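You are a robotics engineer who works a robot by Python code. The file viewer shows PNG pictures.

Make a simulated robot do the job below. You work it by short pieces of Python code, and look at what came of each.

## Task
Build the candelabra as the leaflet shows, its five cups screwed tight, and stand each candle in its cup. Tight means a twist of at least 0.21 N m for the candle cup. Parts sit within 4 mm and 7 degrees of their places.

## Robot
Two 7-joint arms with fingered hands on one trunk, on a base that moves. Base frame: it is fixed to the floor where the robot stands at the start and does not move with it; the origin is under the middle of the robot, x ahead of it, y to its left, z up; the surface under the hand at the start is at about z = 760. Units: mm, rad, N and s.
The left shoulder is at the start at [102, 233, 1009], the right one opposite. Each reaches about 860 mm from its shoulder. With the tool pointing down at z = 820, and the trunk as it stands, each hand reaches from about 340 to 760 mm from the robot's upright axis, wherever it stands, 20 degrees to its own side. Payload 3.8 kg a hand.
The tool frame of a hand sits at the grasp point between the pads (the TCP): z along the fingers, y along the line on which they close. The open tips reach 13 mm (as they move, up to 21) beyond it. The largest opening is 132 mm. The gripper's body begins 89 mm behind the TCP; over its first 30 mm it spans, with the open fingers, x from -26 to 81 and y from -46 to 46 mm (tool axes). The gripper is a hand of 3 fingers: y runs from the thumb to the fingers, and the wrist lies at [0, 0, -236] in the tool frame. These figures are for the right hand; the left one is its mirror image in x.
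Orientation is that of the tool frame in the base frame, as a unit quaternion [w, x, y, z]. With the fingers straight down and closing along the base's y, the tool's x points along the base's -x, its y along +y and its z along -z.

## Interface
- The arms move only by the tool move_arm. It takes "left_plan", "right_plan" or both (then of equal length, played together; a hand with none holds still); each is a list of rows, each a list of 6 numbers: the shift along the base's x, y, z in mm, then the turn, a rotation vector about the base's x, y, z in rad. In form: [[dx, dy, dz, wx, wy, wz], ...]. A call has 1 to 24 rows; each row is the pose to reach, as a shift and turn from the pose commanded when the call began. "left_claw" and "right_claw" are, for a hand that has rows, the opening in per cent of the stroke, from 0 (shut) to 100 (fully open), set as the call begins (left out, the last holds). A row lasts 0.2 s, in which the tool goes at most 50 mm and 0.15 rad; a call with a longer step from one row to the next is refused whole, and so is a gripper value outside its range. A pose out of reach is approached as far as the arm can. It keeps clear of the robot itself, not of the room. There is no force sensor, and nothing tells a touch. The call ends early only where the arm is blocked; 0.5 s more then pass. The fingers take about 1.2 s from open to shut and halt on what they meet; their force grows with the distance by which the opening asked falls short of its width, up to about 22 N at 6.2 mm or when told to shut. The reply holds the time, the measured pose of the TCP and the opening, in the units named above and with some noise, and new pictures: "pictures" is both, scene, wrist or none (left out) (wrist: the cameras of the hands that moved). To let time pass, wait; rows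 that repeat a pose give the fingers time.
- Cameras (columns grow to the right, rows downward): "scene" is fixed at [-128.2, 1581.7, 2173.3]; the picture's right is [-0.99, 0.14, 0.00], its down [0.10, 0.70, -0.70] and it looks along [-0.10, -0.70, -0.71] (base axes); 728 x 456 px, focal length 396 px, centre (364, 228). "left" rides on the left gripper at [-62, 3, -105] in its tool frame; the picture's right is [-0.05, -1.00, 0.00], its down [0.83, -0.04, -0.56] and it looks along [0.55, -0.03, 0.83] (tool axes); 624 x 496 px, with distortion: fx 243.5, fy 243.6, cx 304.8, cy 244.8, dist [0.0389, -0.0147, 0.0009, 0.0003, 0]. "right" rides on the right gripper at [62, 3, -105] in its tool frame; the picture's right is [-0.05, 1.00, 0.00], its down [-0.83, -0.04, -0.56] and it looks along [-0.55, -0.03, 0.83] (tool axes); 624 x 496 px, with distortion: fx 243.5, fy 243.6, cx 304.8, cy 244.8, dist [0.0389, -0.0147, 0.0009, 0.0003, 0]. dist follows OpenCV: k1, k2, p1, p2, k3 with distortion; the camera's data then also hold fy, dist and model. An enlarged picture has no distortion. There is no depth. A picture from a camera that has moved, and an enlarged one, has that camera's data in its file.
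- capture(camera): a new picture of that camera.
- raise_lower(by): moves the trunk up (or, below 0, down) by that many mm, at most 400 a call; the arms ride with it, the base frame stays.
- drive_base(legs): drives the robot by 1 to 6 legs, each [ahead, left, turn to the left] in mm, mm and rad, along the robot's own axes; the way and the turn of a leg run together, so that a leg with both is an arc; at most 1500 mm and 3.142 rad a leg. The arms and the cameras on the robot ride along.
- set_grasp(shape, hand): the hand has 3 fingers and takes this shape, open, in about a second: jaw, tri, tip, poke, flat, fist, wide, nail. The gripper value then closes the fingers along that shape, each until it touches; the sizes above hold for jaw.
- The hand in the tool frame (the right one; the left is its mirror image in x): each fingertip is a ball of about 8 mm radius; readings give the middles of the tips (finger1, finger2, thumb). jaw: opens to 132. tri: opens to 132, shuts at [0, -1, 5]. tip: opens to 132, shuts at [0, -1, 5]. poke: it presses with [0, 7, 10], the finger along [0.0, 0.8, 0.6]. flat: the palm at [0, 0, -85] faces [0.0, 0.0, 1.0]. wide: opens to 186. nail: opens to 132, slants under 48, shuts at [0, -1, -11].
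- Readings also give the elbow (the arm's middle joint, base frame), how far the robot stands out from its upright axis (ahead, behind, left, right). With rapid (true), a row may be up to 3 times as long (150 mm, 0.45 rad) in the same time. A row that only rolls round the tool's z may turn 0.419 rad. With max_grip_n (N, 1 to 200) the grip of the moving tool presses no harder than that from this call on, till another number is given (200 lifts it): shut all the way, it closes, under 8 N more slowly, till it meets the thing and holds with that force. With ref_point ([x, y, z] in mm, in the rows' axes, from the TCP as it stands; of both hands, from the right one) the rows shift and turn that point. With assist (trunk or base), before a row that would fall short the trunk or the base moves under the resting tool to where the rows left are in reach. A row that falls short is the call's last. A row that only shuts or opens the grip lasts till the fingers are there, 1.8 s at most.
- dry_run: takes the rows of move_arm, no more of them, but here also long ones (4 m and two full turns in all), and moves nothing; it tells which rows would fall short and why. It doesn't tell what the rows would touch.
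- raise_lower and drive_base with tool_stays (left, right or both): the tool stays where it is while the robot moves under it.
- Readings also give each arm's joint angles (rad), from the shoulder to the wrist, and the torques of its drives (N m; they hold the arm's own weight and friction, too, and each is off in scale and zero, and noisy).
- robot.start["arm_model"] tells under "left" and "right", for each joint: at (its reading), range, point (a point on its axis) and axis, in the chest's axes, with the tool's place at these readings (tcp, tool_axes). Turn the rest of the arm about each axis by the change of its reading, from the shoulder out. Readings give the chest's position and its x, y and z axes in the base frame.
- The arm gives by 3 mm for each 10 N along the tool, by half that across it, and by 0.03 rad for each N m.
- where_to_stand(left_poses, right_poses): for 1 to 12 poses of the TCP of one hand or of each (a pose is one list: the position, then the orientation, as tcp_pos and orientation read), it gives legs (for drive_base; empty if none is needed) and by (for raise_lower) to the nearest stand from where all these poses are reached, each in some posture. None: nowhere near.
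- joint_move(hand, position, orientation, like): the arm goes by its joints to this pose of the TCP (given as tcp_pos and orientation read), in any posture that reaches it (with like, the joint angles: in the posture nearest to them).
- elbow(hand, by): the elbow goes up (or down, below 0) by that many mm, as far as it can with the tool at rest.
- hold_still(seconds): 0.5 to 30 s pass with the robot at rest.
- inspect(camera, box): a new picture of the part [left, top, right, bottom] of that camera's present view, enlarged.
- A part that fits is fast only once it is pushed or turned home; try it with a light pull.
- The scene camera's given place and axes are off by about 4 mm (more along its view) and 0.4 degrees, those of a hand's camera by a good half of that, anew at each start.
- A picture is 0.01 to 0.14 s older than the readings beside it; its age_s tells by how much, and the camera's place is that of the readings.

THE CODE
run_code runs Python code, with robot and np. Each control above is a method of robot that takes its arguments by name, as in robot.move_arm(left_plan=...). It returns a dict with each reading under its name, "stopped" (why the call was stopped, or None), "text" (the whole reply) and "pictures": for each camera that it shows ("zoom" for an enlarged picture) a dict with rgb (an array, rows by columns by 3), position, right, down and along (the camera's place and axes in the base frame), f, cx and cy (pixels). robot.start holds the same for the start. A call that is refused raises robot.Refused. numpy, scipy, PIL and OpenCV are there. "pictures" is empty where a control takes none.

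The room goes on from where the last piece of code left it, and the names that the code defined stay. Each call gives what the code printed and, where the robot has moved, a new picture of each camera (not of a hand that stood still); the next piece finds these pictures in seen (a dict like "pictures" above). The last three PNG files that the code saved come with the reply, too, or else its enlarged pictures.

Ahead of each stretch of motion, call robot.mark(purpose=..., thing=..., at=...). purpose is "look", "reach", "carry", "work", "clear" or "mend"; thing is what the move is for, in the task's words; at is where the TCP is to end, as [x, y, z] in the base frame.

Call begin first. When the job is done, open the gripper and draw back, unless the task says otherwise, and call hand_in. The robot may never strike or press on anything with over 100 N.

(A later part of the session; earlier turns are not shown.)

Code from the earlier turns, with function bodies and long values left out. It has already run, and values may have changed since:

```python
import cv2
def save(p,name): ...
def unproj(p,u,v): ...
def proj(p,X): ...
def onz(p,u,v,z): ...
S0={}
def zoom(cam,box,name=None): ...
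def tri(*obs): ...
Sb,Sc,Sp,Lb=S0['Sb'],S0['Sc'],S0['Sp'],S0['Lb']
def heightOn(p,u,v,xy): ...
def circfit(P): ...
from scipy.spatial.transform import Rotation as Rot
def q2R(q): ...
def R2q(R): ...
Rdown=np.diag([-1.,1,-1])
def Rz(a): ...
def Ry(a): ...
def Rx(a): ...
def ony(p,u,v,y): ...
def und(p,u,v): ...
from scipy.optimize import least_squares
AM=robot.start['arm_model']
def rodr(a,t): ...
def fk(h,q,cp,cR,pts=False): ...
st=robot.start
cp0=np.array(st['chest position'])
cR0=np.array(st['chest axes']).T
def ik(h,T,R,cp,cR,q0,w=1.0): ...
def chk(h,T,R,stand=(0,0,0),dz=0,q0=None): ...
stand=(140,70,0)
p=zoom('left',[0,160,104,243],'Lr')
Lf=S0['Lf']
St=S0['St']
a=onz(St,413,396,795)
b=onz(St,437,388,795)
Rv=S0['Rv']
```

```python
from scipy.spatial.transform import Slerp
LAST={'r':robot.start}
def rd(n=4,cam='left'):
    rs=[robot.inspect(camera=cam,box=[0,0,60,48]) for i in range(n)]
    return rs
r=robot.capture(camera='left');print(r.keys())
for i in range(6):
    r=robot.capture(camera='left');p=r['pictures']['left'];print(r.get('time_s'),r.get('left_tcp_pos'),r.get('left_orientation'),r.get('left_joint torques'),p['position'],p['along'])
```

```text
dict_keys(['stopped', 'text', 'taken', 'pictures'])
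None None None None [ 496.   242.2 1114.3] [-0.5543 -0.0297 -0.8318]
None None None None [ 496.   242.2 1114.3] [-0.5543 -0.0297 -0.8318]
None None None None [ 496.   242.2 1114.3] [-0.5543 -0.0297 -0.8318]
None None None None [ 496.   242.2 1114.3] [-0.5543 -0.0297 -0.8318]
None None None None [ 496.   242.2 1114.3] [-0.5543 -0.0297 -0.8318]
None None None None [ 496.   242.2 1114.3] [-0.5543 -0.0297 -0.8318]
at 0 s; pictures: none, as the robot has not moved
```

```python
CMD={h:[np.array(st[h+'_tcp_pos'],float),Rdown.copy()] for h in('left','right')}
LOG=[]
def pose(r,h): return np.array(r[h+'_tcp_pos'],float),q2R(r[h+'_orientation'])
def ori(psi,tilt=0,h='left'):
    # psi: yaw in degrees from the start pose; tilt: wrist leans to the camera's side
    s=1 if h=='left' else -1
    return Rz(np.radians(psi))@Ry(s*np.radians(tilt))@Rdown
def dense(p0,R0,wps,blend=25):
    P=[p0]+[np.array(w[0],float) for w in wps];Rs=[R0]
    for w in wps: Rs.append(w[1] if len(w)>1 and w[1] is not None else Rs[-1])
    pts=[];rots=[]
    for i in range(len(P)-1):
        rv=Rot.from_matrix(Rs[i+1]@Rs[i].T).as_rotvec()
        n=max(2,int(np.ceil(max(np.linalg.norm(P[i+1]-P[i]),np.linalg.norm(rv)*333))))
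        for k in range(n):
            pts.append(P[i]+(P[i+1]-P[i])*k/n);rots.append(Rot.from_rotvec(rv*k/n).as_matrix()@Rs[i])
    pts.append(P[-1]);rots.append(Rs[-1])
    pts=np.array(pts);rots=np.array(rots)
    if blend and len(wps)>1:
        N=len(pts);p2=pts.copy();r2=rots.copy()
        for i in range(N):
            w=min(blend,i,N-1-i)
            p2[i]=pts[i-w:i+w+1].mean(0);U,_,V=np.linalg.svd(rots[i-w:i+w+1].mean(0));r2[i]=U@V
        pts,rots=p2,r2
    return pts,rots
def cost(pts,rots,v,w):
    d=np.linalg.norm(np.diff(pts,axis=0),axis=1)
    a=Rot.from_matrix(rots[1:]@rots[:-1].transpose(0,2,1)).magnitude()
    return np.r_[0,np.cumsum(np.maximum(np.maximum(d/v,a/w),1e-9))]
def nrows(c): return max(1,int(np.ceil(c[-1]+(1.0 if c[-1]>1.5 else 0)-1e-6)))
def sample(pts,rots,c,n,p0,R0):
    wts=np.ones(n)
    if n>=3 and c[-1]>1.5: wts[0]=wts[-1]=0.5
    s=np.cumsum(wts)/wts.sum()*c[-1];rows=[]
    for x in s:
        f=np.interp(x,c,np.arange(len(c)));i=min(int(f),len(c)-2);t=f-i
        p=pts[i]*(1-t)+pts[i+1]*t
        R=Rot.from_rotvec(Rot.from_matrix(rots[i+1]@rots[i].T).as_rotvec()*t).as_matrix()@rots[i]
        rows.append([*(p-p0),*Rot.from_matrix(R@R0.T).as_rotvec()])
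    return [[float(x) for x in r] for r in rows]
def plan(v=46,w=0.14,blend=25,n=None,**hands):
    D={}
    for h,wps in hands.items():
        if wps is None: continue
        pts,rots=dense(*CMD[h],wps,blend);D[h]=(pts,rots,cost(pts,rots,v,w))
    N=max(nrows(d[2]) for d in D.values()); N=max(N,n or 0)
    return {h:sample(*d,N,*CMD[h]) for h,d in D.items()}
def show(r,hs):
    for h in hs:
        p,R=pose(r,h)
        print(h,'tcp',p,'err',(p-CMD[h][0]).round(1),'rot err',Rot.from_matrix(R@CMD[h][1].T).as_rotvec().round(3),'w',r[h+'_width'],'\n  tips',r[h+'_fingertips'],'\n  q',r[h+'_joint angles'],'tq',r[h+'_joint torques'])
    print('t',r['time_s'],'stopped',r['stopped'],'chest',r['chest position'],'base',r['robot x, y, heading'])
def rows_go(P,quiet=False,**kw):
    N=len(next(iter(P.values())))
    base={h:[CMD[h][0].copy(),CMD[h][1].copy()] for h in P}
    for k0 in range(0,N,24):
        args={}
        for h,rows in P.items():
            out=[]
            for rw in rows[k0:k0+24]:
                p=base[h][0]+rw[:3];R=Rot.from_rotvec(rw[3:]).as_matrix()@base[h][1]
                out.append([float(x) for x in [*(p-CMD[h][0]),*Rot.from_matrix(R@CMD[h][1].T).as_rotvec()]])
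            args[h+'_plan']=out;args['_'+h]=(p,R)
        ends={h:args.pop('_'+h) for h in P}
        r=robot.move_arm(**args,**kw);LAST['r']=r;LOG.append(r)
        for h in P: CMD[h]=[ends[h][0],ends[h][1]]
        if r['stopped']:
            print('STOPPED',r['text']);break
    if not quiet: show(r,P.keys())
    return r
def go(v=46,w=0.14,blend=25,n=None,left=None,right=None,**kw):
    return rows_go(plan(v,w,blend,n,left=left,right=right),**kw)
def dry(left=None,right=None):
    P=plan(left=left,right=right);N=len(next(iter(P.values())))
    idx=np.unique(np.linspace(0,N-1,min(N,24)).round().astype(int))
    r=robot.dry_run(**{h+'_plan':[P[h][i] for i in idx] for h in P});print(N,'rows:',r['text'])
wp=[([400,400,1050],ori(60)),([377,541,1040],ori(110))]
dry(left=wp)
dry(left=wp+[([377,541,955],None),([560,220,975],ori(150))])
```

```text
15 rows: left hand would fall short: row 7, 8, 9, 10, 11, 12, 13, 14, 15 (row 7: joint 1, 6 at its end (1 is at the shoulder); short by 9.0 mm and 0.052 rad; another posture of the arm reaches the last pose; with assist the robot looks for a place from which the rows are in reach)
left fingertips at the last pose, as now bent (base frame): [[305.0, 528.0, 1035.0], [313.0, 505.0, 1035.0], [449.0, 567.0, 1036.0]]
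25 rows: left hand would fall short: row 7, 8, 9, 10, 11, 12, 13, 14, 15 (row 7: joint 1, 6 at its end (1 is at the shoulder); short by 6.0 mm and 0.035 rad; another posture of the arm reaches the last pose; with assist the robot looks for a place from which the rows are in reach)
left fingertips at the last pose, as now bent (base frame): [[514.0, 163.0, 970.0], [535.0, 151.0, 970.0], [599.0, 286.0, 971.0]]
at 0 s; pictures: scene
```

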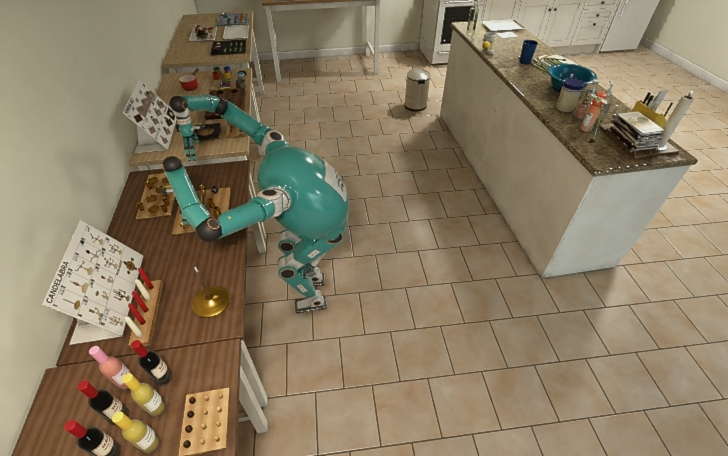

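```python
robot.mark(purpose='reach',thing='foot with the rod',at=[377,541,955])
r=robot.raise_lower(by=100);print(r['text']);LAST['r']=r
def sync(r,hs=('left','right')):
    for h in hs: CMD[h]=list(pose(r,h))
sync(r)
```

```text
time_s: 1.8
left_tcp_pos: [434.8, 238.1, 1110.0]
left_orientation: [-0.002, 0.001, 1.0, 0.0]
left_width: 131.7
left_shape: jaw
left_fingertips: [[-11.6, 74.0, 4.5], [11.6, 73.2, 4.3], [-0.2, -75.2, 4.1]]
left_joint angles: [2.059, 1.354, -0.922, 1.827, -1.134, 2.012, -0.476]
left_joint torques: [14.01, 2.88, 5.78, -2.73, 0.02, 0.13, 0.04]
left_elbow: [289.5, 460.6, 1209.0]
right_tcp_pos: [466.0, -140.9, 1168.2]
right_orientation: [-0.001, 0.0, 1.0, -0.001]
right_width: 131.9
right_shape: jaw
right_fingertips: [[12.3, 74.1, 4.8], [-12.2, 74.5, 5.2], [-0.2, -74.9, 4.0]]
right_joint angles: [2.367, 1.054, -1.148, 1.511, 2.037, -2.012, -0.433]
right_joint torques: [14.61, 1.96, 5.59, -1.85, 0.1, -0.09, -0.04]
right_elbow: [328.2, -366.1, 1263.1]
trunk travel left (down, up): [-400.0, 82.0]
robot x, y, heading: [-0.4, -2.5, 0.004]
stands out: [522.0, 280.0, 533.0, 440.0]
chest position: [34.6, -0.9, 1099.1]
chest axes: [[0.9127, 0.0, -0.4086], [0.0, 1.0, 0.0], [0.4086, 0.0, 0.9127]]
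at 2 s; pictures: scene, right, left
```

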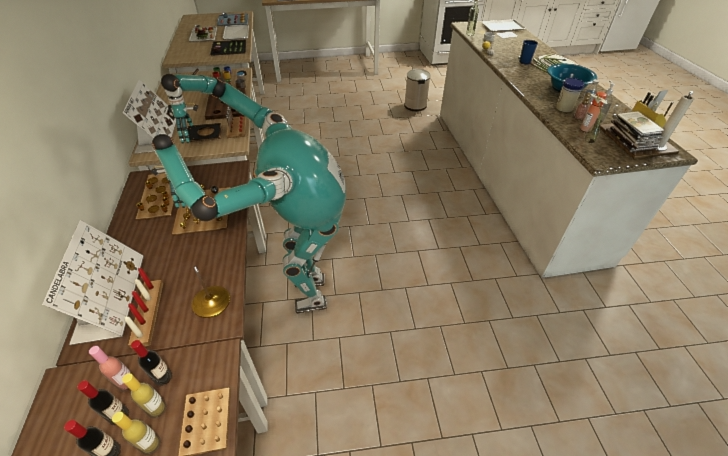

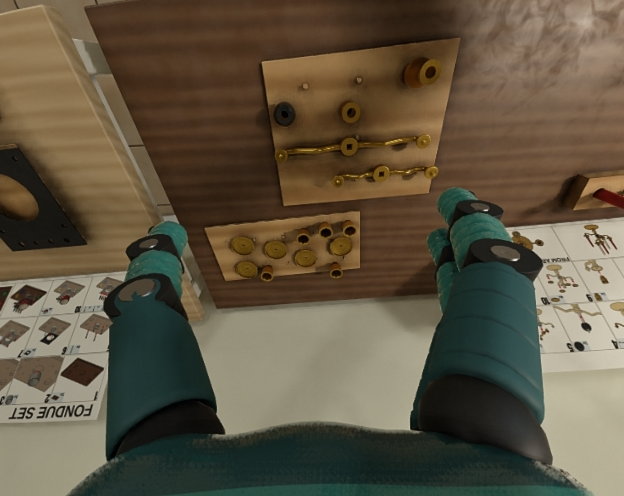

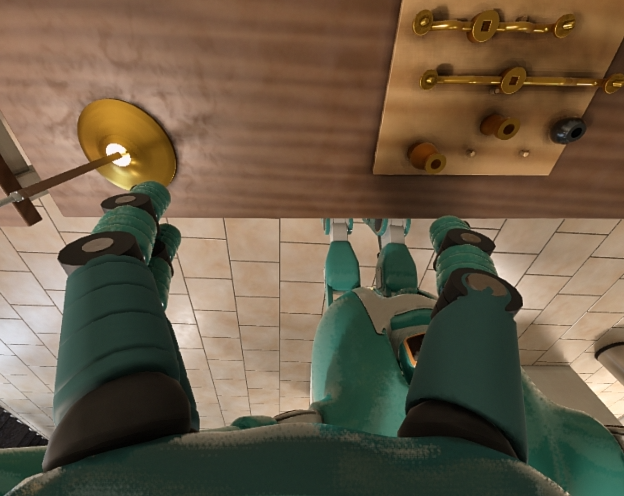

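```python
S1={}
S1['R1']=zoom('right',[255,35,465,205],'R1')
S1['L1']=zoom('left',[400,0,624,180],'L1')
S1['Lt']=zoom('left',[0,130,140,240],'Lt')
S1['R2']=zoom('right',[200,190,370,310])
for k in('R1','L1'):print(S1[k]['position'],S1[k]['along'])
cp1=np.array(r['chest position']);cR1=np.array(r['chest axes']).T
for h in('left','right'):
    T,Rt,P=fk(h,r[h+'_joint angles'],cp1,cR1,True);print(T.round(1),P[1].round())
```

```text
[ 403.3 -137.2 1273.3] [ 0.5534 -0.0298 -0.8324]
[ 496.3  242.9 1214.7] [-0.5565 -0.0308 -0.8303]
[ 434.4  238.2 1109.7] [  81.  233. 1110.]
[ 466.4 -141.7 1168.8] [  80. -233. 1116.]
at 2 s; pictures: R1.png, L1.png, Lt.png
```

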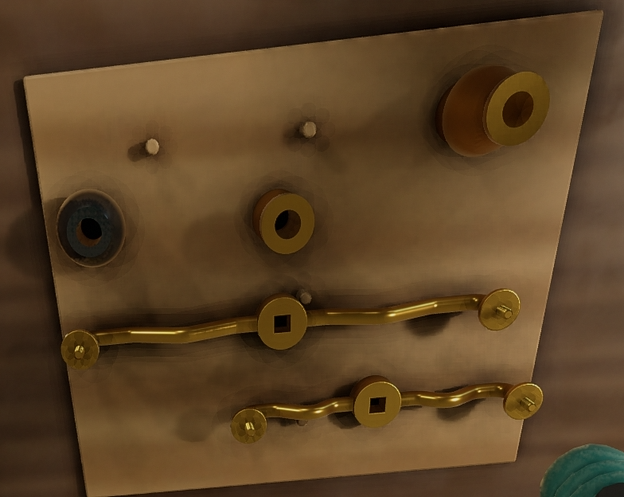

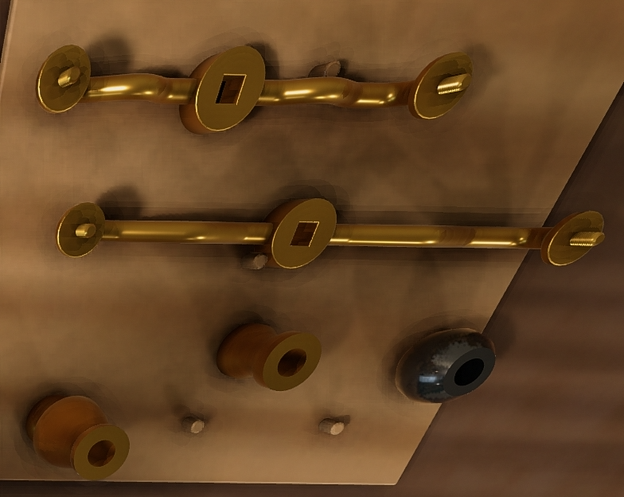

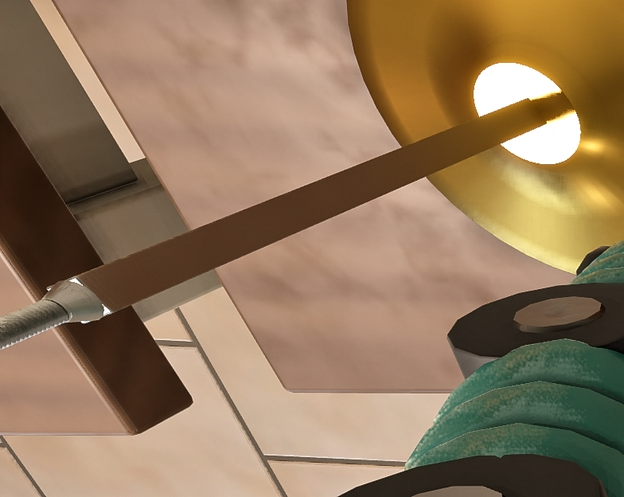

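```python
A,B=S1['R1'],S1['L1']
for nm,a,b in [('vase',(518,109),(101,453)),('spool',(288,224),(292,362)),('ball',(91,231),(469,372)),('longhub',(282,324),(304,233)),('shorthub',(377,405),(230,89)),
  ('longL',(499,310),(81,230)),('longR',(81,349),(572,238)),('shortL',(523,401),(64,79)),('shortR',(249,425),(443,85)),('longLtip',(508,313),(92,231)),('longRtip',(79,355),(600,239)),
  ('c1',(603,10),(0,479)),('c2',(25,76),(396,484))]:
    print(nm,tri((A,*a),(B,*b)))
Lt=S1['Lt']
print('boss',tri((Lt,527,113),(Lf,315,244)), onz(Lt,527,113,792))
e=(onz(Lt,530,99,792)+onz(Lt,550,121,792))/2;print(e)
print('shoulder',heightOn(Lt,95,295,e[:2]),'cone top',heightOn(Lt,55,311,(377.2,541.5)))
wp=[([377,541,1045],ori(110))]
dry(left=wp+[([377,541,955],None),([560,220,975],ori(150))])
```

```text
vase (array([402.9,  41.9, 842.2]), [1.0, 1.0])
spool (array([450.2, -62.9, 813.1]), [0.7, 0.7])
ball (array([ 449.2, -174.4,  803.9]), [0.4, 0.4])
longhub (array([510. , -59. , 783.5]), [0.7, 0.7])
shorthub (array([566. ,   8.2, 782.8]), [0.7, 0.7])
longL (array([504.7,  70.2, 801. ]), [0.9, 0.9])
longR (array([ 514.6, -187.2,  802.2]), [0.4, 0.4])
shortL (array([562.4,  97.9, 800.7]), [0.6, 0.6])
shortR (array([569.2, -80.9, 802.3]), [0.1, 0.1])
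longLtip (array([504. ,  70.1, 814.2]), [0.6, 0.6])
longRtip (array([ 514.6, -187.3,  816.2]), [0.6, 0.6])
c1 (array([370.8,  84. , 814. ]), [5.1, 5.1])
c2 (array([ 374. , -206.5,  769.1]), [0.3, 0.3])
boss (array([372.5, 553. , 779.9]), [0.8, 0.8]) [375.17243577 544.07809593 792.        ]
[376.49667683 538.91877502 792.        ]
shoulder [376.3 538.9 964.8] cone top [375.6 540.9 972.9]
25 rows: every row is in reach
left fingertips at the last pose, as now bent (base frame): [[511.0, 163.0, 971.0], [532.0, 151.0, 971.0], [596.0, 286.0, 972.0]]
at 2 s; pictures: scene
```

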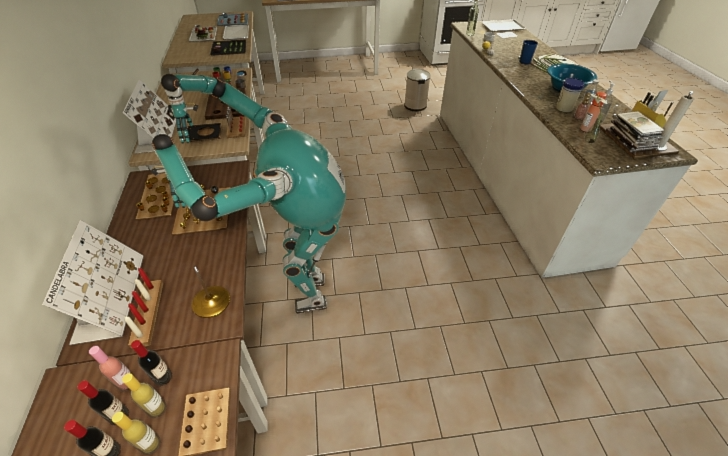

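```python
r=robot.set_grasp(shape='tip',hand='left');print(r['left_fingertips'],r['left_width'],r['left_shape'])
r=go(left=[([376,543,1035],ori(110))],left_claw=40)
S2={}
S2['a']=zoom('left',[200,100,410,270],'a')
S2['w']=robot.capture(camera='left')['pictures']['left']
```

```text
[[-11.6, 74.0, 4.5], [11.6, 73.2, 4.3], [-0.2, -75.2, 4.1]] 131.7 tip
left tcp [ 373.7  546.  1035.2] err [-2.3  3.   0.2] rot err [0.006 0.001 0.006] w 51.6 
  tips [[-12.2, 33.6, 5.7], [12.2, 33.9, 5.8], [-0.5, -35.2, 3.7]] 
  q [1.684, 2.084, -1.108, 1.679, -1.216, 1.73, 0.435] tq [5.68, 5.67, 6.0, -2.63, -0.04, 0.04, -0.09]
t 6.0 stopped None chest [34.3, 0.9, 1100.9] base [-0.5, -2.5, 0.004]
at 6 s; pictures: scene, left, a.png
```

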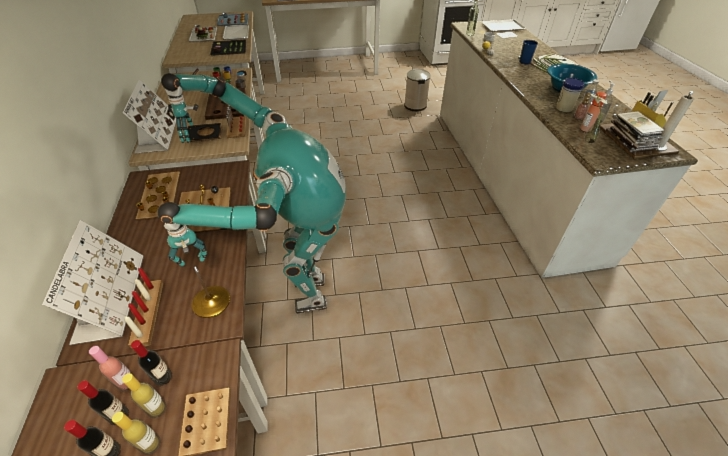

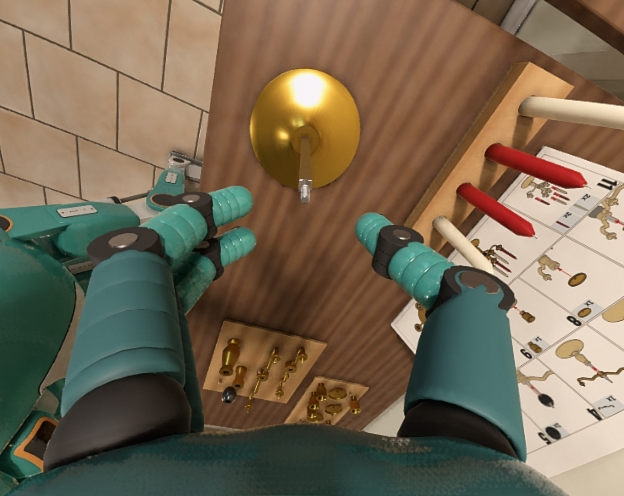

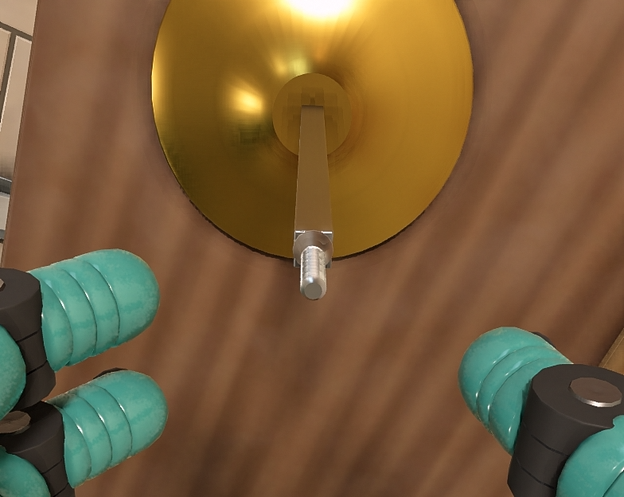

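```python
a=S2['a'];print(a['position'],a['along'])
print('boss',tri((a,312,112),(Lf,315,244),(Lt,527,113)))
print('shoulder ctr',tri((a,313.5,247),(Lt,84,299)))
for zz in (786,790): print(zz,circfit([onz(a,u,v,zz) for u,v in [(273,112),(285,84),(312,73),(340,85),(351,112),(341,141),(284,141)]]))
for zz in (763,766): print(zz,circfit([onz(a,u,v,zz) for u,v in [(152,90),(168,0),(457,0),(473,90),(450,180),(390,238),(240,241),(180,188)]]))
for zz in (960,965): 
    e1,e2=onz(a,296,232,zz),onz(a,333,232,zz);print(zz,e1.round(1),e2.round(1),np.linalg.norm(e1-e2),np.degrees(np.arctan2(*(e2-e1)[1::-1])))
print(heightOn(a,314,287,(376,542)))
S2['c']=zoom('left',[400,50,624,280],'c')
S2['b']=zoom('left',[270,165,340,221],'b')
wp=[([372,540,1025],ori(160,15)),([370,539,985],ori(200,45)),([368,539,930],ori(200,58))]
dry(left=wp+[([377,542,930],None),([377,542,945],None),([560,220,945],ori(150,58))])
```

```text
[ 351.1  603.1 1140.7] [ 0.2193 -0.5062 -0.8341]
boss (array([375.8, 545.7, 788.9]), [0.8, 0.9, 1.5])
shoulder ctr (array([375.7, 544.4, 963.3]), [1.4, 1.4])
786 (array([377.4, 544.3]), np.float64(17.8), np.float64(0.3))
790 (array([377.1, 545. ]), np.float64(17.6), np.float64(0.3))
763 (array([377.5, 544.6]), np.float64(78.7), np.float64(0.9))
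766 (array([377.3, 545.1]), np.float64(78.1), np.float64(0.9))
960 [371.8 545.7 960. ] [380.5 549.5 960. ] 9.496719423901572 23.248847407401428
965 [371.2 547.3 965. ] [379.7 550.9 965. ] 9.233943568231938 23.248847407400962
[377.9 542.9 983.8]
24 rows: left hand would fall short: row 13, 14, 15, 16 (row 13: joint 2 at its end (1 is at the shoulder); short by 6.0 mm and 0.14 rad; another posture of the arm reaches the last pose; with assist the robot looks for a place from which the rows are in reach)
left fingertips at the last pose, as now bent (base frame): [[540.0, 193.0, 933.0], [551.0, 186.0, 953.0], [579.0, 250.0, 943.0]]
at 6 s; pictures: scene, c.png, b.png
```

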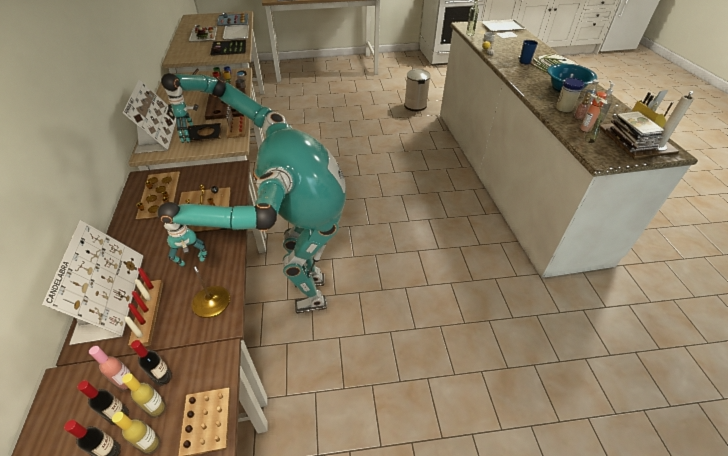

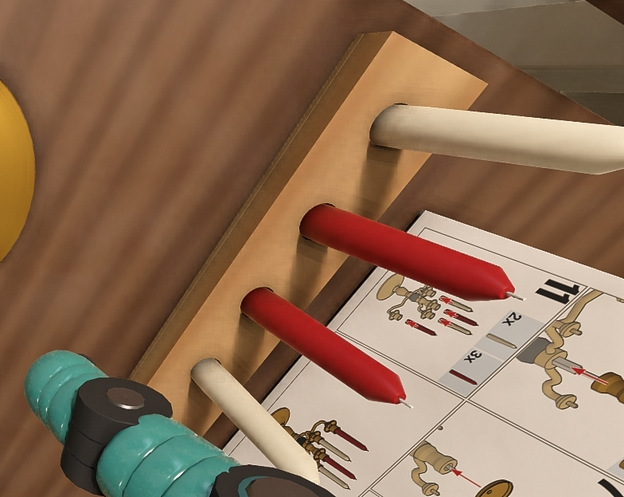

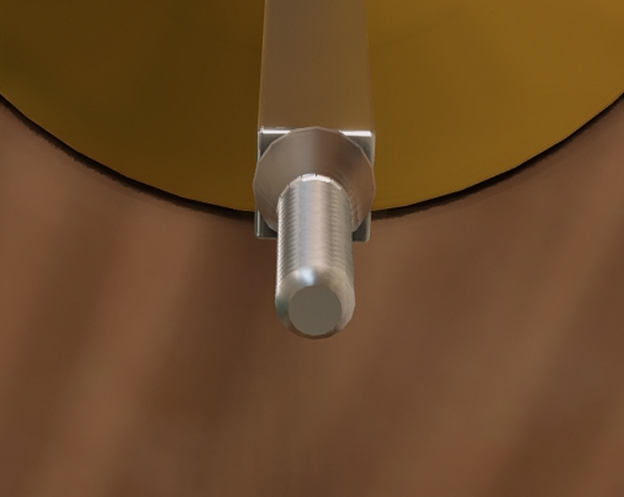

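```python
def simpath(h,wps,r=None,every=3,stand=None):
    r=r or LAST['r'];cp=np.array(r['chest position']);cR=np.array(r['chest axes']).T
    q=np.array(r[h+'_joint angles']);P=plan(**{h:wps})[h]
    for i,rw in enumerate(P):
        T=CMD[h][0]+rw[:3];R=Rot.from_rotvec(rw[3:]).as_matrix()@CMD[h][1]
        q,e,a=ik(h,T,R,cp,cR,q)
        if i%every==0 or i==len(P)-1: print(i+1,T.round(),q.round(2),round(e,1),round(a,3),'elbow',fk(h,q,cp,cR,True)[2][3].round())
for tl,zg in ((58,930),(50,930),(50,900),(55,880),(45,930)):
    wp=[([374,543,1020],ori(165,12)),([372,542,985],ori(202,38)),([369,541,zg],ori(202,tl))]
    print(tl,zg);dry(left=wp+[([377,544,zg],None),([377,544,zg+15],None),([560,220,zg+15],ori(150,tl))])
simpath('left',[([374,543,1020],ori(165,12)),([372,542,985],ori(202,38)),([377,544,900],ori(202,55)),([560,220,915],ori(150,55))])
```

```text
58 930
25 rows: left hand would fall short: row 14, 15 (row 14: joint 2 at its end (1 is at the shoulder); short by 21.0 mm and 0.14 rad; another posture of the arm reaches the last pose; with assist the robot looks for a place from which the rows are in reach)
left fingertips at the last pose, as now bent (base frame): [[540.0, 193.0, 933.0], [551.0, 186.0, 953.0], [579.0, 250.0, 943.0]]
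50 930
24 rows: every row is in reach
left fingertips at the last pose, as now bent (base frame): [[538.0, 194.0, 933.0], [552.0, 186.0, 952.0], [579.0, 250.0, 943.0]]
50 900
24 rows: every row is in reach
left fingertips at the last pose, as now bent (base frame): [[538.0, 194.0, 903.0], [552.0, 186.0, 922.0], [579.0, 250.0, 913.0]]
55 880
24 rows: left hand would fall short: row 21, 22, 23, 24 (row 21: joint 3, 5 at its end (1 is at the shoulder); short by 35.0 mm and 0.087 rad; another posture of the arm reaches the last pose; with assist the robot looks for a place from which the rows are in reach)
left fingertips at the last pose, as now bent (base frame): [[539.0, 193.0, 883.0], [551.0, 186.0, 903.0], [579.0, 250.0, 893.0]]
45 930
23 rows: every row is in reach
left fingertips at the last pose, as now bent (base frame): [[537.0, 194.0, 934.0], [552.0, 186.0, 951.0], [578.0, 250.0, 943.0]]
1 [ 376.  543. 1034.] [ 1.53  2.11 -1.    1.68 -1.17  1.68  0.48] 0.0 0.0 elbow [  78.  538. 1224.]
4 [ 375.  543. 1028.] [ 1.38  2.21 -0.96  1.72 -1.05  1.5   0.81] 0.0 0.0 elbow [  56.  528. 1244.]
7 [ 374.  543. 1021.] [ 1.51  2.26 -1.1   1.79 -1.06  1.39  1.2 ] 0.0 0.0 elbow [  34.  527. 1241.]
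10 [ 373.  543. 1006.] [ 1.87  2.39 -1.42  2.03 -1.29  1.19  1.65] 0.0 0.0 elbow [ -17.  528. 1210.]
13 [372. 542. 987.] [ 1.95  2.52 -1.58  2.29 -1.68  0.96  2.21] 0.0 0.0 elbow [ -57.  516. 1193.]
16 [394. 513. 901.] [ 2.1   2.52 -2.21  2.45 -2.82  0.61  2.93] 0.0 0.0 elbow [ -58.  525. 1153.]
19 [461. 396. 907.] [ 2.37  2.26 -2.39  2.46 -2.78  0.63  2.85] 0.0 0.0 elbow [  30.  552. 1146.]
22 [527. 279. 912.] [ 1.87  1.82 -1.81  2.35 -2.78  0.5   2.99] 0.0 0.0 elbow [ 162.  541. 1182.]
24 [560. 220. 915.] [ 1.47  1.64 -1.26  2.23 -2.44  0.5   2.6 ] 0.0 0.0 elbow [ 207.  533. 1142.]
at 6 s; pictures: scene
```

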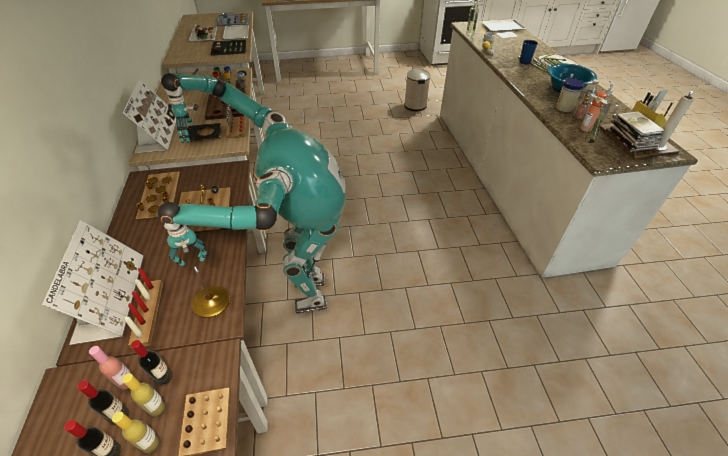

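```python
def tcp_for(P,R,zoff=4.7): return np.array(P,float)-R[:,2]*zoff
Rg=ori(202,50)
G=tcp_for([377,544.5,925],Rg)
robot.mark(purpose='reach',thing='foot with the rod',at=G.tolist())
pre=G-Rg[:,2]*14
r=go(left=[([372,542,1020],ori(165,12)),([362,538,985],ori(202,38)),(pre,Rg)],left_claw=30)
S2['g']=zoom('left',[200,130,410,300],'a')
```

```text
left tcp [362.7 537.4 981.6] err [-1.  -1.7 44.6] rot err [-0.073  0.213 -0.035] w 39.1 
  tips [[-12.2, 28.0, 4.8], [11.9, 28.1, 5.5], [-0.4, -29.2, 3.3]] 
  q [1.932, 2.559, -1.59, 2.327, -1.702, 0.929, 2.232] tq [-0.16, -0.36, 6.33, -3.06, -0.17, -0.36, -0.07]
t 9.3 stopped None chest [33.6, 0.0, 1101.3] base [-0.5, -2.5, 0.004]
at 9 s; pictures: scene, left, a.png
```

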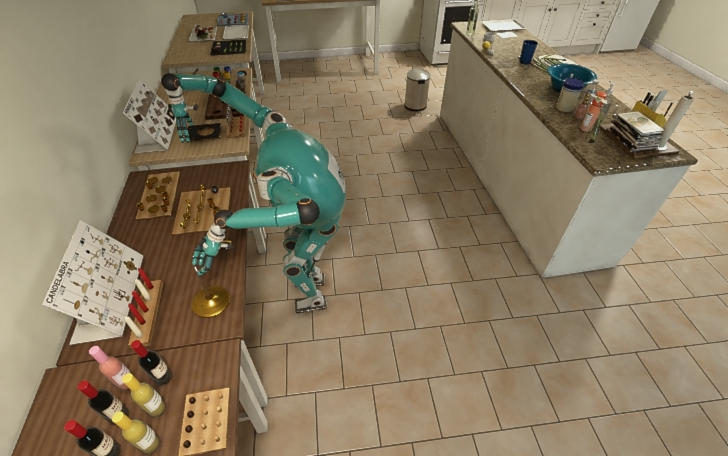

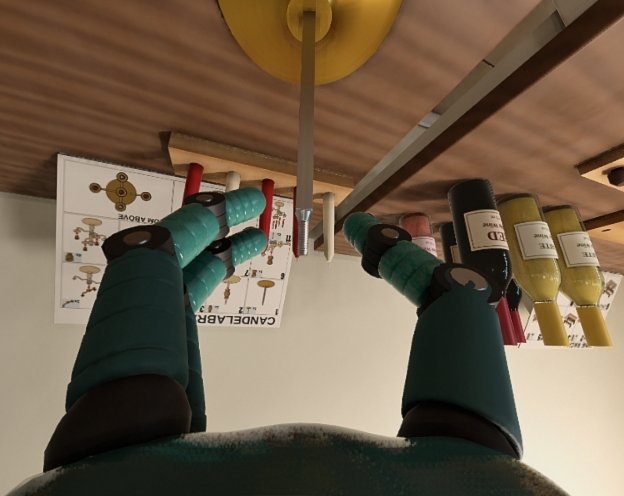

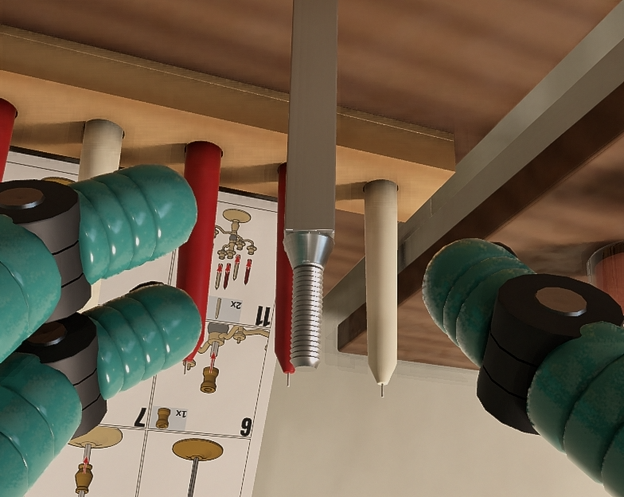

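```python
print(r['text'])
g=S2['g']
print('tip',tri((g,305,360),(S2['b'],315,310)),'shoulder',heightOn(g,310,232,(377-4.4,544.5-1.8)),'cone top',heightOn(g,309,265,(377-2.8,544.5-1.1)))
S2['f']=zoom('left',[210,0,420,120],'b')
sync(r,['left'])
for tl,zg,ps in ((50,925,202),(50,900,202),(45,925,202),(50,880,202),(55,900,202)):
    Rg=ori(ps,tl);G=tcp_for([377,544.5,zg],Rg)
    print(tl,zg);dry(left=[(G,Rg)])
```

```text
time_s: 9.3
left_tcp_pos: [362.7, 537.4, 981.6]
left_orientation: [-0.059, 0.934, 0.163, 0.313]
left_width: 39.1
left_shape: tip
left_fingertips: [[-12.2, 28.0, 4.8], [11.9, 28.1, 5.5], [-0.4, -29.2, 3.3]]
left_joint angles: [1.932, 2.559, -1.59, 2.327, -1.702, 0.929, 2.232]
left_joint torques: [-0.16, -0.36, 6.33, -3.06, -0.17, -0.36, -0.07]
left_elbow: [-67.6, 506.6, 1193.2]
left hand out of reach, approached as far as the arm can: row 14 (row 14: joint 2 at its end (1 is at the shoulder); short by 29.0 mm and 0.157 rad)
right_tcp_pos: [466.2, -141.5, 1169.4]
right_orientation: [0.002, 0.0, 1.0, 0.0]
right_width: 131.9
right_shape: jaw
right_fingertips: [[12.3, 74.1, 4.8], [-12.2, 74.5, 5.2], [-0.2, -74.9, 4.0]]
right_joint angles: [2.361, 1.056, -1.148, 1.515, 2.037, -2.009, -0.433]
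right_joint torques: [13.78, 1.79, 5.08, -2.08, 0.1, 0.0, -0.02]
right_elbow: [330.3, -368.1, 1268.3]
left joints allow a turn about the tool's z of: [5.236, -0.698]
trunk travel left (down, up): [-400.0, 82.0]
robot x, y, heading: [-0.5, -2.5, 0.004]
stands out: [514.0, 280.0, 597.0, 441.0]
chest position: [33.6, 0.0, 1101.3]
chest axes: [[0.9146, 0.0001, -0.4043], [0.0, 1.0, 0.0003], [0.4043, -0.0003, 0.9146]]
tip (array([377.6, 543.2, 987.8]), [0.3, 0.3]) shoulder [373.1 541.4 963.5] cone top [374.7 542.  969.7]
50 925
3 rows: left hand would fall short: row 1, 2 (row 1: joint 2 at its end (1 is at the shoulder); short by 10.0 mm and 0.052 rad; another posture of the arm reaches the last pose; with assist the robot looks for a place from which the rows are in reach)
left fingertips at the last pose, as now bent (base frame): [[381.0, 517.0, 917.0], [395.0, 522.0, 936.0], [366.0, 572.0, 927.0]]
50 900
3 rows: every row is in reach
left fingertips at the last pose, as now bent (base frame): [[381.0, 517.0, 892.0], [395.0, 522.0, 911.0], [366.0, 572.0, 902.0]]
45 925
2 rows: every row is in reach
left fingertips at the last pose, as now bent (base frame): [[380.0, 516.0, 918.0], [396.0, 523.0, 935.0], [366.0, 572.0, 927.0]]
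50 880
4 rows: every row is in reach
left fingertips at the last pose, as now bent (base frame): [[381.0, 517.0, 872.0], [395.0, 522.0, 891.0], [366.0, 572.0, 882.0]]
55 900
4 rows: left hand would fall short: row 1, 2, 3 (row 1: joint 2 at its end (1 is at the shoulder); short by 9.0 mm and 0.035 rad; another posture of the arm reaches the last pose; with assist the robot looks for a place from which the rows are in reach)
left fingertips at the last pose, as now bent (base frame): [[381.0, 517.0, 892.0], [394.0, 522.0, 911.0], [366.0, 572.0, 902.0]]
at 9 s; pictures: scene, b.png
```

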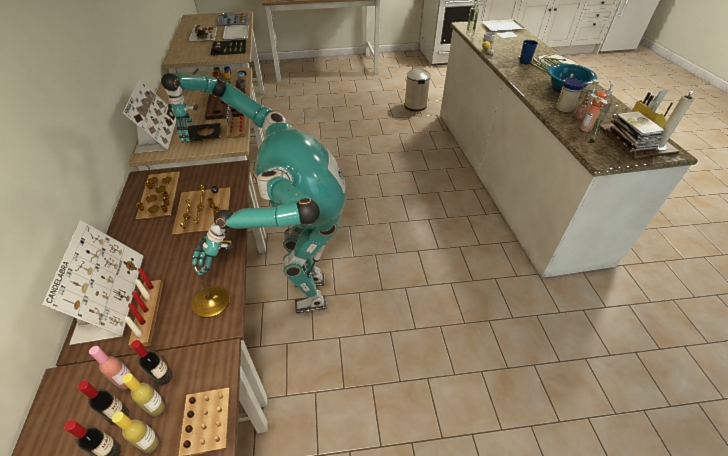

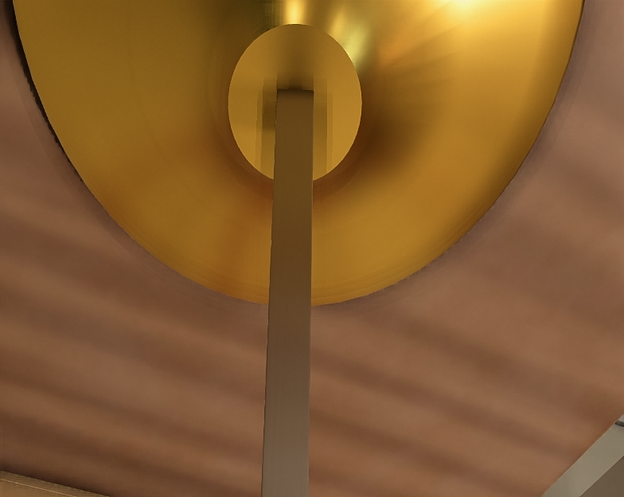

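```python
def rows_go(P,quiet=False,check=True,**kw):
    N=len(next(iter(P.values())))
    base={h:[CMD[h][0].copy(),CMD[h][1].copy()] for h in P}
    for k0 in range(0,N,24):
        args={};ends={}
        for h,rows in P.items():
            out=[]
            for rw in rows[k0:k0+24]:
                p=base[h][0]+rw[:3];R=Rot.from_rotvec(rw[3:]).as_matrix()@base[h][1]
                out.append([float(x) for x in [*(p-CMD[h][0]),*Rot.from_matrix(R@CMD[h][1].T).as_rotvec()]])
            args[h+'_plan']=out;ends[h]=(p,R)
        if check:
            d=robot.dry_run(**args)
            if 'fall short' in d['text']: raise RuntimeError('not moved (chunk %d): '%k0+d['text'])
        r=robot.move_arm(**args,**kw);LAST['r']=r;LOG.append(r)
        for h in P: CMD[h]=[ends[h][0],ends[h][1]]
        if r['stopped'] or 'out of reach' in r['text']:
            show(r,P.keys());sync(r,P.keys());raise RuntimeError('ended early: '+r['text'])
    if not quiet: show(r,P.keys())
    return r
Rg=ori(202,50);G=tcp_for([377.5,543.7,895],Rg)
dry(left=[(G,Rg),(G+[0,0,15],None),(tcp_for([560,220,910],ori(150,50)),ori(150,50))])
robot.mark(purpose='reach',thing='foot with the rod',at=G.tolist())
r=go(left=[(G,Rg)],v=35)
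S2['h']=zoom('left',[200,130,410,300],'a')
p=S2['h']
print(proj(p,[[377.5,543.7,895]]), [proj(p,pose(r,'left')[0]+pose(r,'left')[1]@np.array(t)).round() for t in r['left_fingertips']])
```

```text
11 rows: every row is in reach
left fingertips at the last pose, as now bent (base frame): [[540.0, 200.0, 902.0], [553.0, 193.0, 920.0], [574.0, 246.0, 912.0]]
left tcp [374.6 542.5 898.6] err [0.4 0.1 0.6] rot err [ 0.001 -0.004 -0.004] w 39.1 
  tips [[-12.2, 28.0, 4.8], [11.9, 28.1, 5.5], [-0.4, -29.2, 3.3]] 
  q [1.977, 2.529, -2.087, 2.409, -2.625, 0.609, 2.862] tq [0.53, 0.01, 5.68, -1.25, -0.47, -0.27, 0.02]
t 10.6 stopped None chest [33.5, 0.3, 1101.5] base [-0.5, -2.5, 0.004]
[[313.151868   282.53193468]] [array([147., 214.]), array([157., 333.]), array([480., 296.])]
at 11 s; pictures: scene, left, a.png
```

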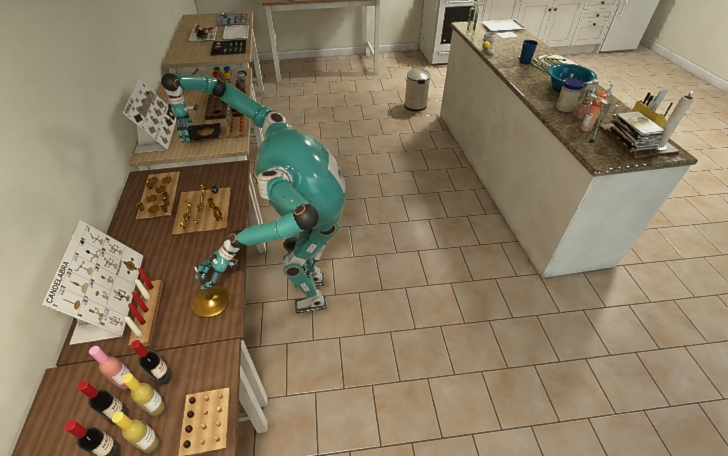

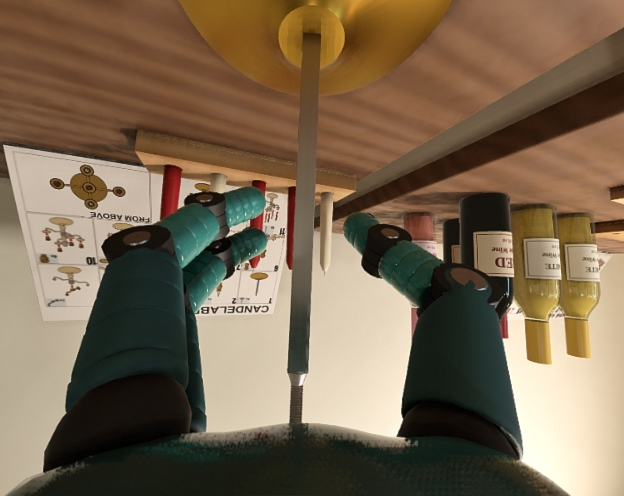

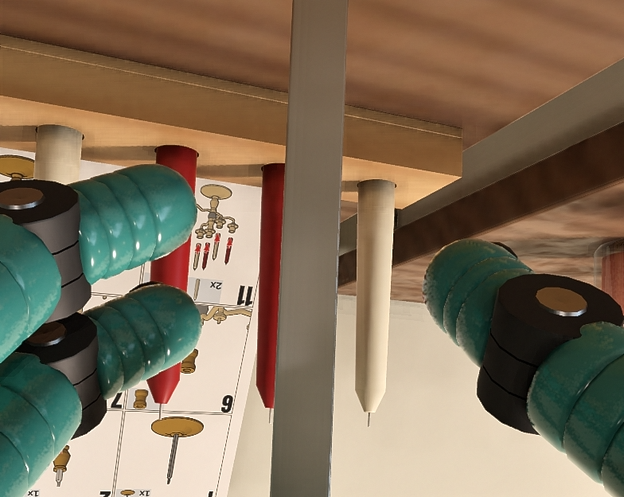

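```python
def grip(h,claw,**kw):
    r=robot.move_arm(**{h+'_plan':[[0,0,0,0,0,0]],h+'_claw':claw},**kw);LAST['r']=r;LOG.append(r);show(r,[h]);return r
r=grip('left',0)
S2['i']=zoom('left',[200,130,410,300],'a')
```

```text
left tcp [375.5 543.9 898.9] err [1.3 1.5 0.9] rot err [-0.001 -0.005 -0.003] w 3.6 
  tips [[-11.7, 10.1, 5.7], [12.1, 7.6, 4.5], [-0.2, -9.4, 3.5]] 
  q [1.977, 2.527, -2.086, 2.407, -2.62, 0.611, 2.862] tq [-0.31, -0.37, 5.31, -0.92, -0.36, 0.25, -0.05]
t 12.5 stopped None chest [33.8, 0.4, 1101.5] base [-0.5, -2.5, 0.004]
at 13 s; pictures: scene, left, a.png
```

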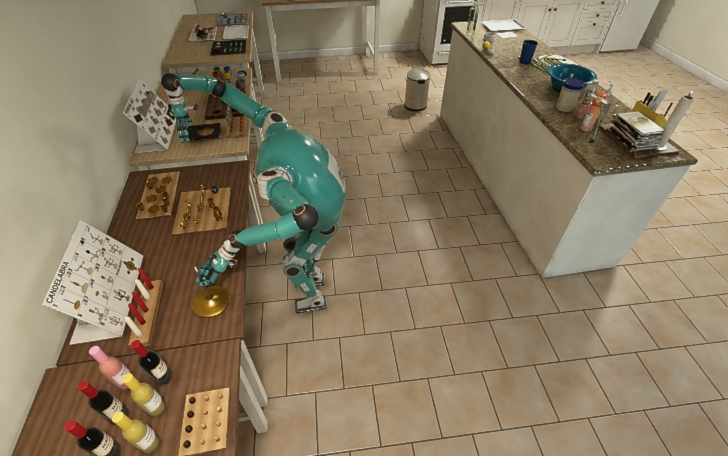

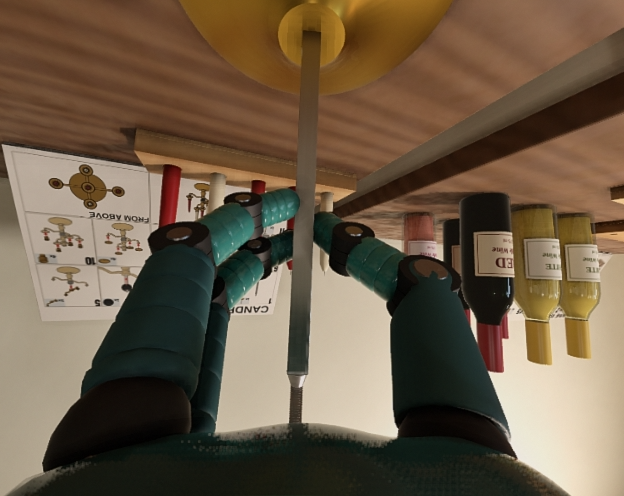

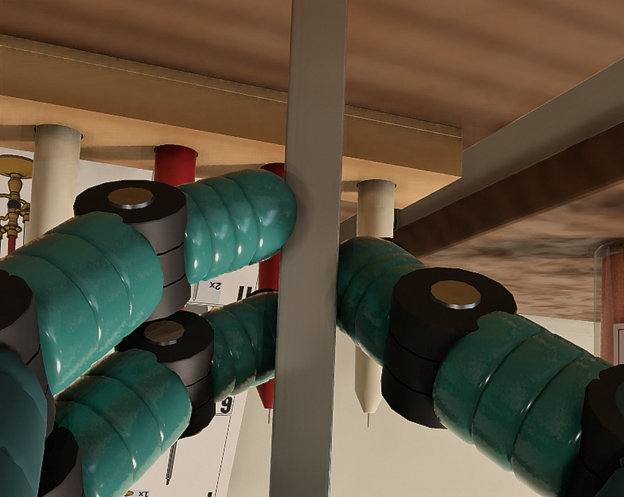

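```python
C=np.array([560,220.])
robot.mark(purpose='carry',thing='foot with the rod',at=tcp_for([560,220,895],ori(150,50)).tolist())
r=go(left=[(CMD['left'][0]+[0,0,14],None)],v=6)
S2['j']=zoom('left',[200,130,410,300],'a')
zoom('scene',[160,250,281,326],'b');
```

```text
left tcp [375.3 546.1 909.3] err [ 1.1  3.7 -2.7] rot err [-0.003  0.003  0.002] w 2.1 
  tips [[-11.7, 10.1, 5.7], [12.6, 3.1, 2.8], [-0.1, -9.3, 2.4]] 
  q [1.943, 2.536, -2.019, 2.414, -2.552, 0.611, 2.827] tq [4.64, 1.15, 12.37, -1.79, -2.4, -1.07, -0.12]
t 13.7 stopped None chest [33.9, 1.4, 1100.5] base [-0.5, -2.5, 0.004]
at 14 s; pictures: scene, left, a.png, b.png
```

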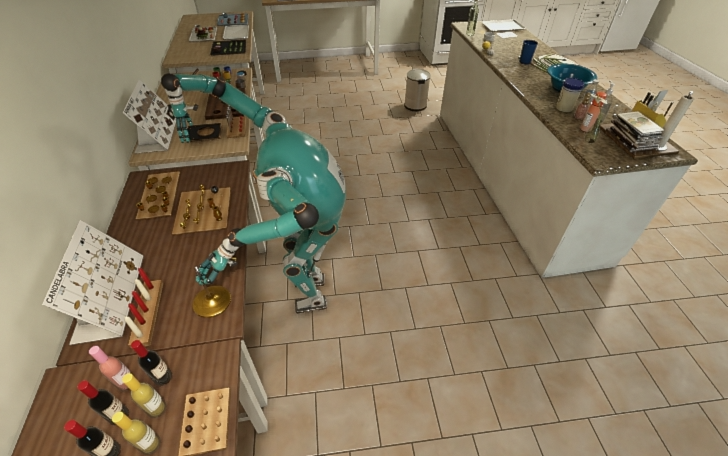

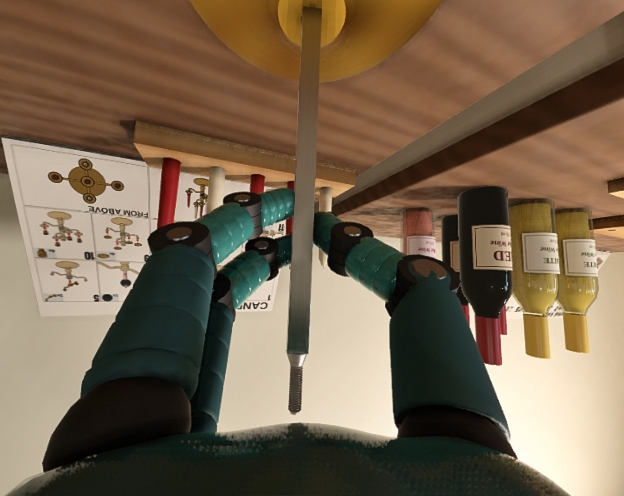

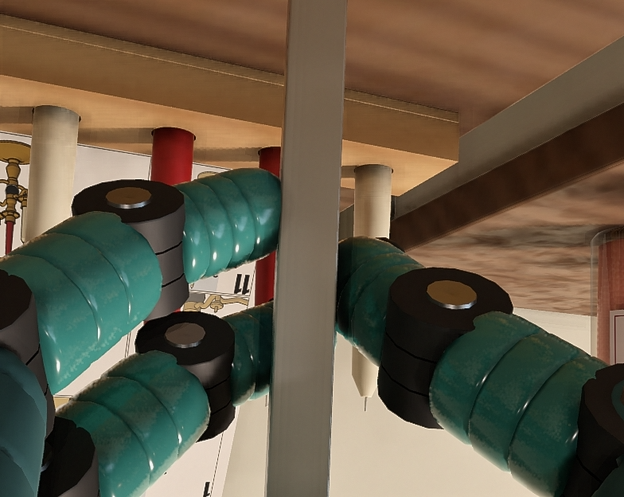

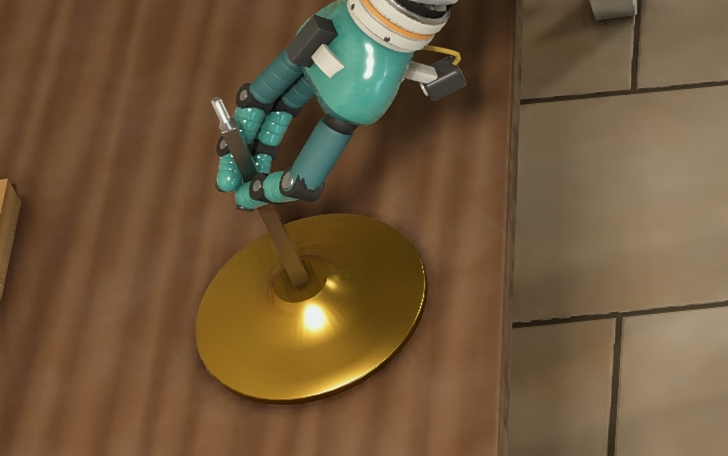

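```python
def jac(h,r):
    cp=np.array(r['chest position']);cR=np.array(r['chest axes']).T;q=np.array(r[h+'_joint angles'],float)
    T,R=fk(h,q,cp,cR);J=np.zeros((6,7))
    for i in range(7):
        d=np.zeros(7);d[i]=1e-5;T2,R2=fk(h,q+d,cp,cR)
        J[:3,i]=(T2-T)/1e-5/1000;J[3:,i]=Rot.from_matrix(R2@R.T).as_rotvec()/1e-5
    return J
r0,r1=LOG[-2],LOG[-1]
dt=np.array(r1['left_joint torques'])-np.array(r0['left_joint torques']);J=jac('left',r1)
W=np.array([.5,.5,.5,.6,3,3,3])
F=np.linalg.lstsq(J[:3].T*W[:,None],dt*W,rcond=None)[0];print(F.round(1),(J[:3].T@F-dt).round(2))
Wr=np.linalg.lstsq(J.T*W[:,None],dt*W,rcond=None)[0];print(Wr.round(2))
p=robot.capture(camera='left')['pictures']['left']
p=zoom('left',[180,0,450,215],'a');S2['k']=p
p2=zoom('left',[245,340,349,423],'b');S2['l']=p2
print(p['position'],p2['f'])
```

```text
[ 3.4  0.8 17.4] [ 0.48 -0.55  0.74  0.11  0.07  0.06  0.07]
[ 0.68  1.71 15.18  0.04 -0.8  -0.42]
[265.  496.3 929.2] 1472.3
at 14 s; pictures: a.png, b.png
```

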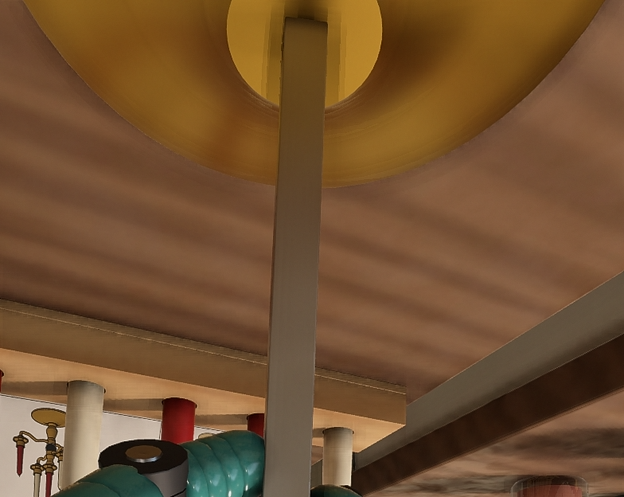

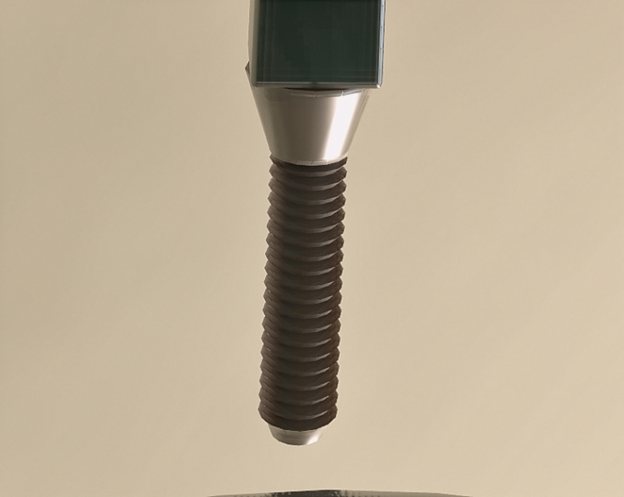

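```python
def atdepth(p,u,v,d): return p['position']+d*(p['along']+p['right']*(u-p['cx'])/p['f']+p['down']*(v-p['cy'])/p['f'])
k,l=S2['k'],S2['l']
for zz in (786,788,790,792):
    print(zz,circfit([onz(k,u,v,zz) for u,v in [(229,0),(227,30),(240,78),(277,107),(327,108),(366,78),(382,30),(378,0)]]))
for zz in (764,766,768): print(zz,circfit([onz(k,u,v,zz) for u,v in [(24,0),(80,85),(160,150),(270,186),(330,188),(440,160),(540,85),(604,0)]]))
for xy in ((374,545),(372,544)):print(heightOn(l,294,437,xy),heightOn(l,312,92,xy))
s=zoom('scene',[160,255,281,331],'a')
im=np.dstack([cv2.cvtColor(Sb['rgb'],cv2.COLOR_RGB2GRAY),cv2.cvtColor(s['rgb'],cv2.COLOR_RGB2GRAY),cv2.cvtColor(s['rgb'],cv2.COLOR_RGB2GRAY)])
save(cv2.resize(im[40:400,150:470],None,fx=2,fy=2),'b.png')
```

```text
786 (array([379.6, 544.3]), np.float64(19.2), np.float64(0.5))
788 (array([378. , 543.6]), np.float64(18.9), np.float64(0.5))
790 (array([376.4, 543. ]), np.float64(18.6), np.float64(0.5))
792 (array([374.8, 542.3]), np.float64(18.4), np.float64(0.5))
764 (array([376.3, 542.5]), np.float64(78.4), np.float64(1.2))
766 (array([375. , 541.9]), np.float64(77.5), np.float64(1.2))
768 (array([373.6, 541.3]), np.float64(76.5), np.float64(1.2))
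[375.  542.6 992.1] [374.9 542.8 967.1]
[372.9 541.8 990.9] [372.9 542.  966.4]
at 14 s; pictures: a.png, b.png
```

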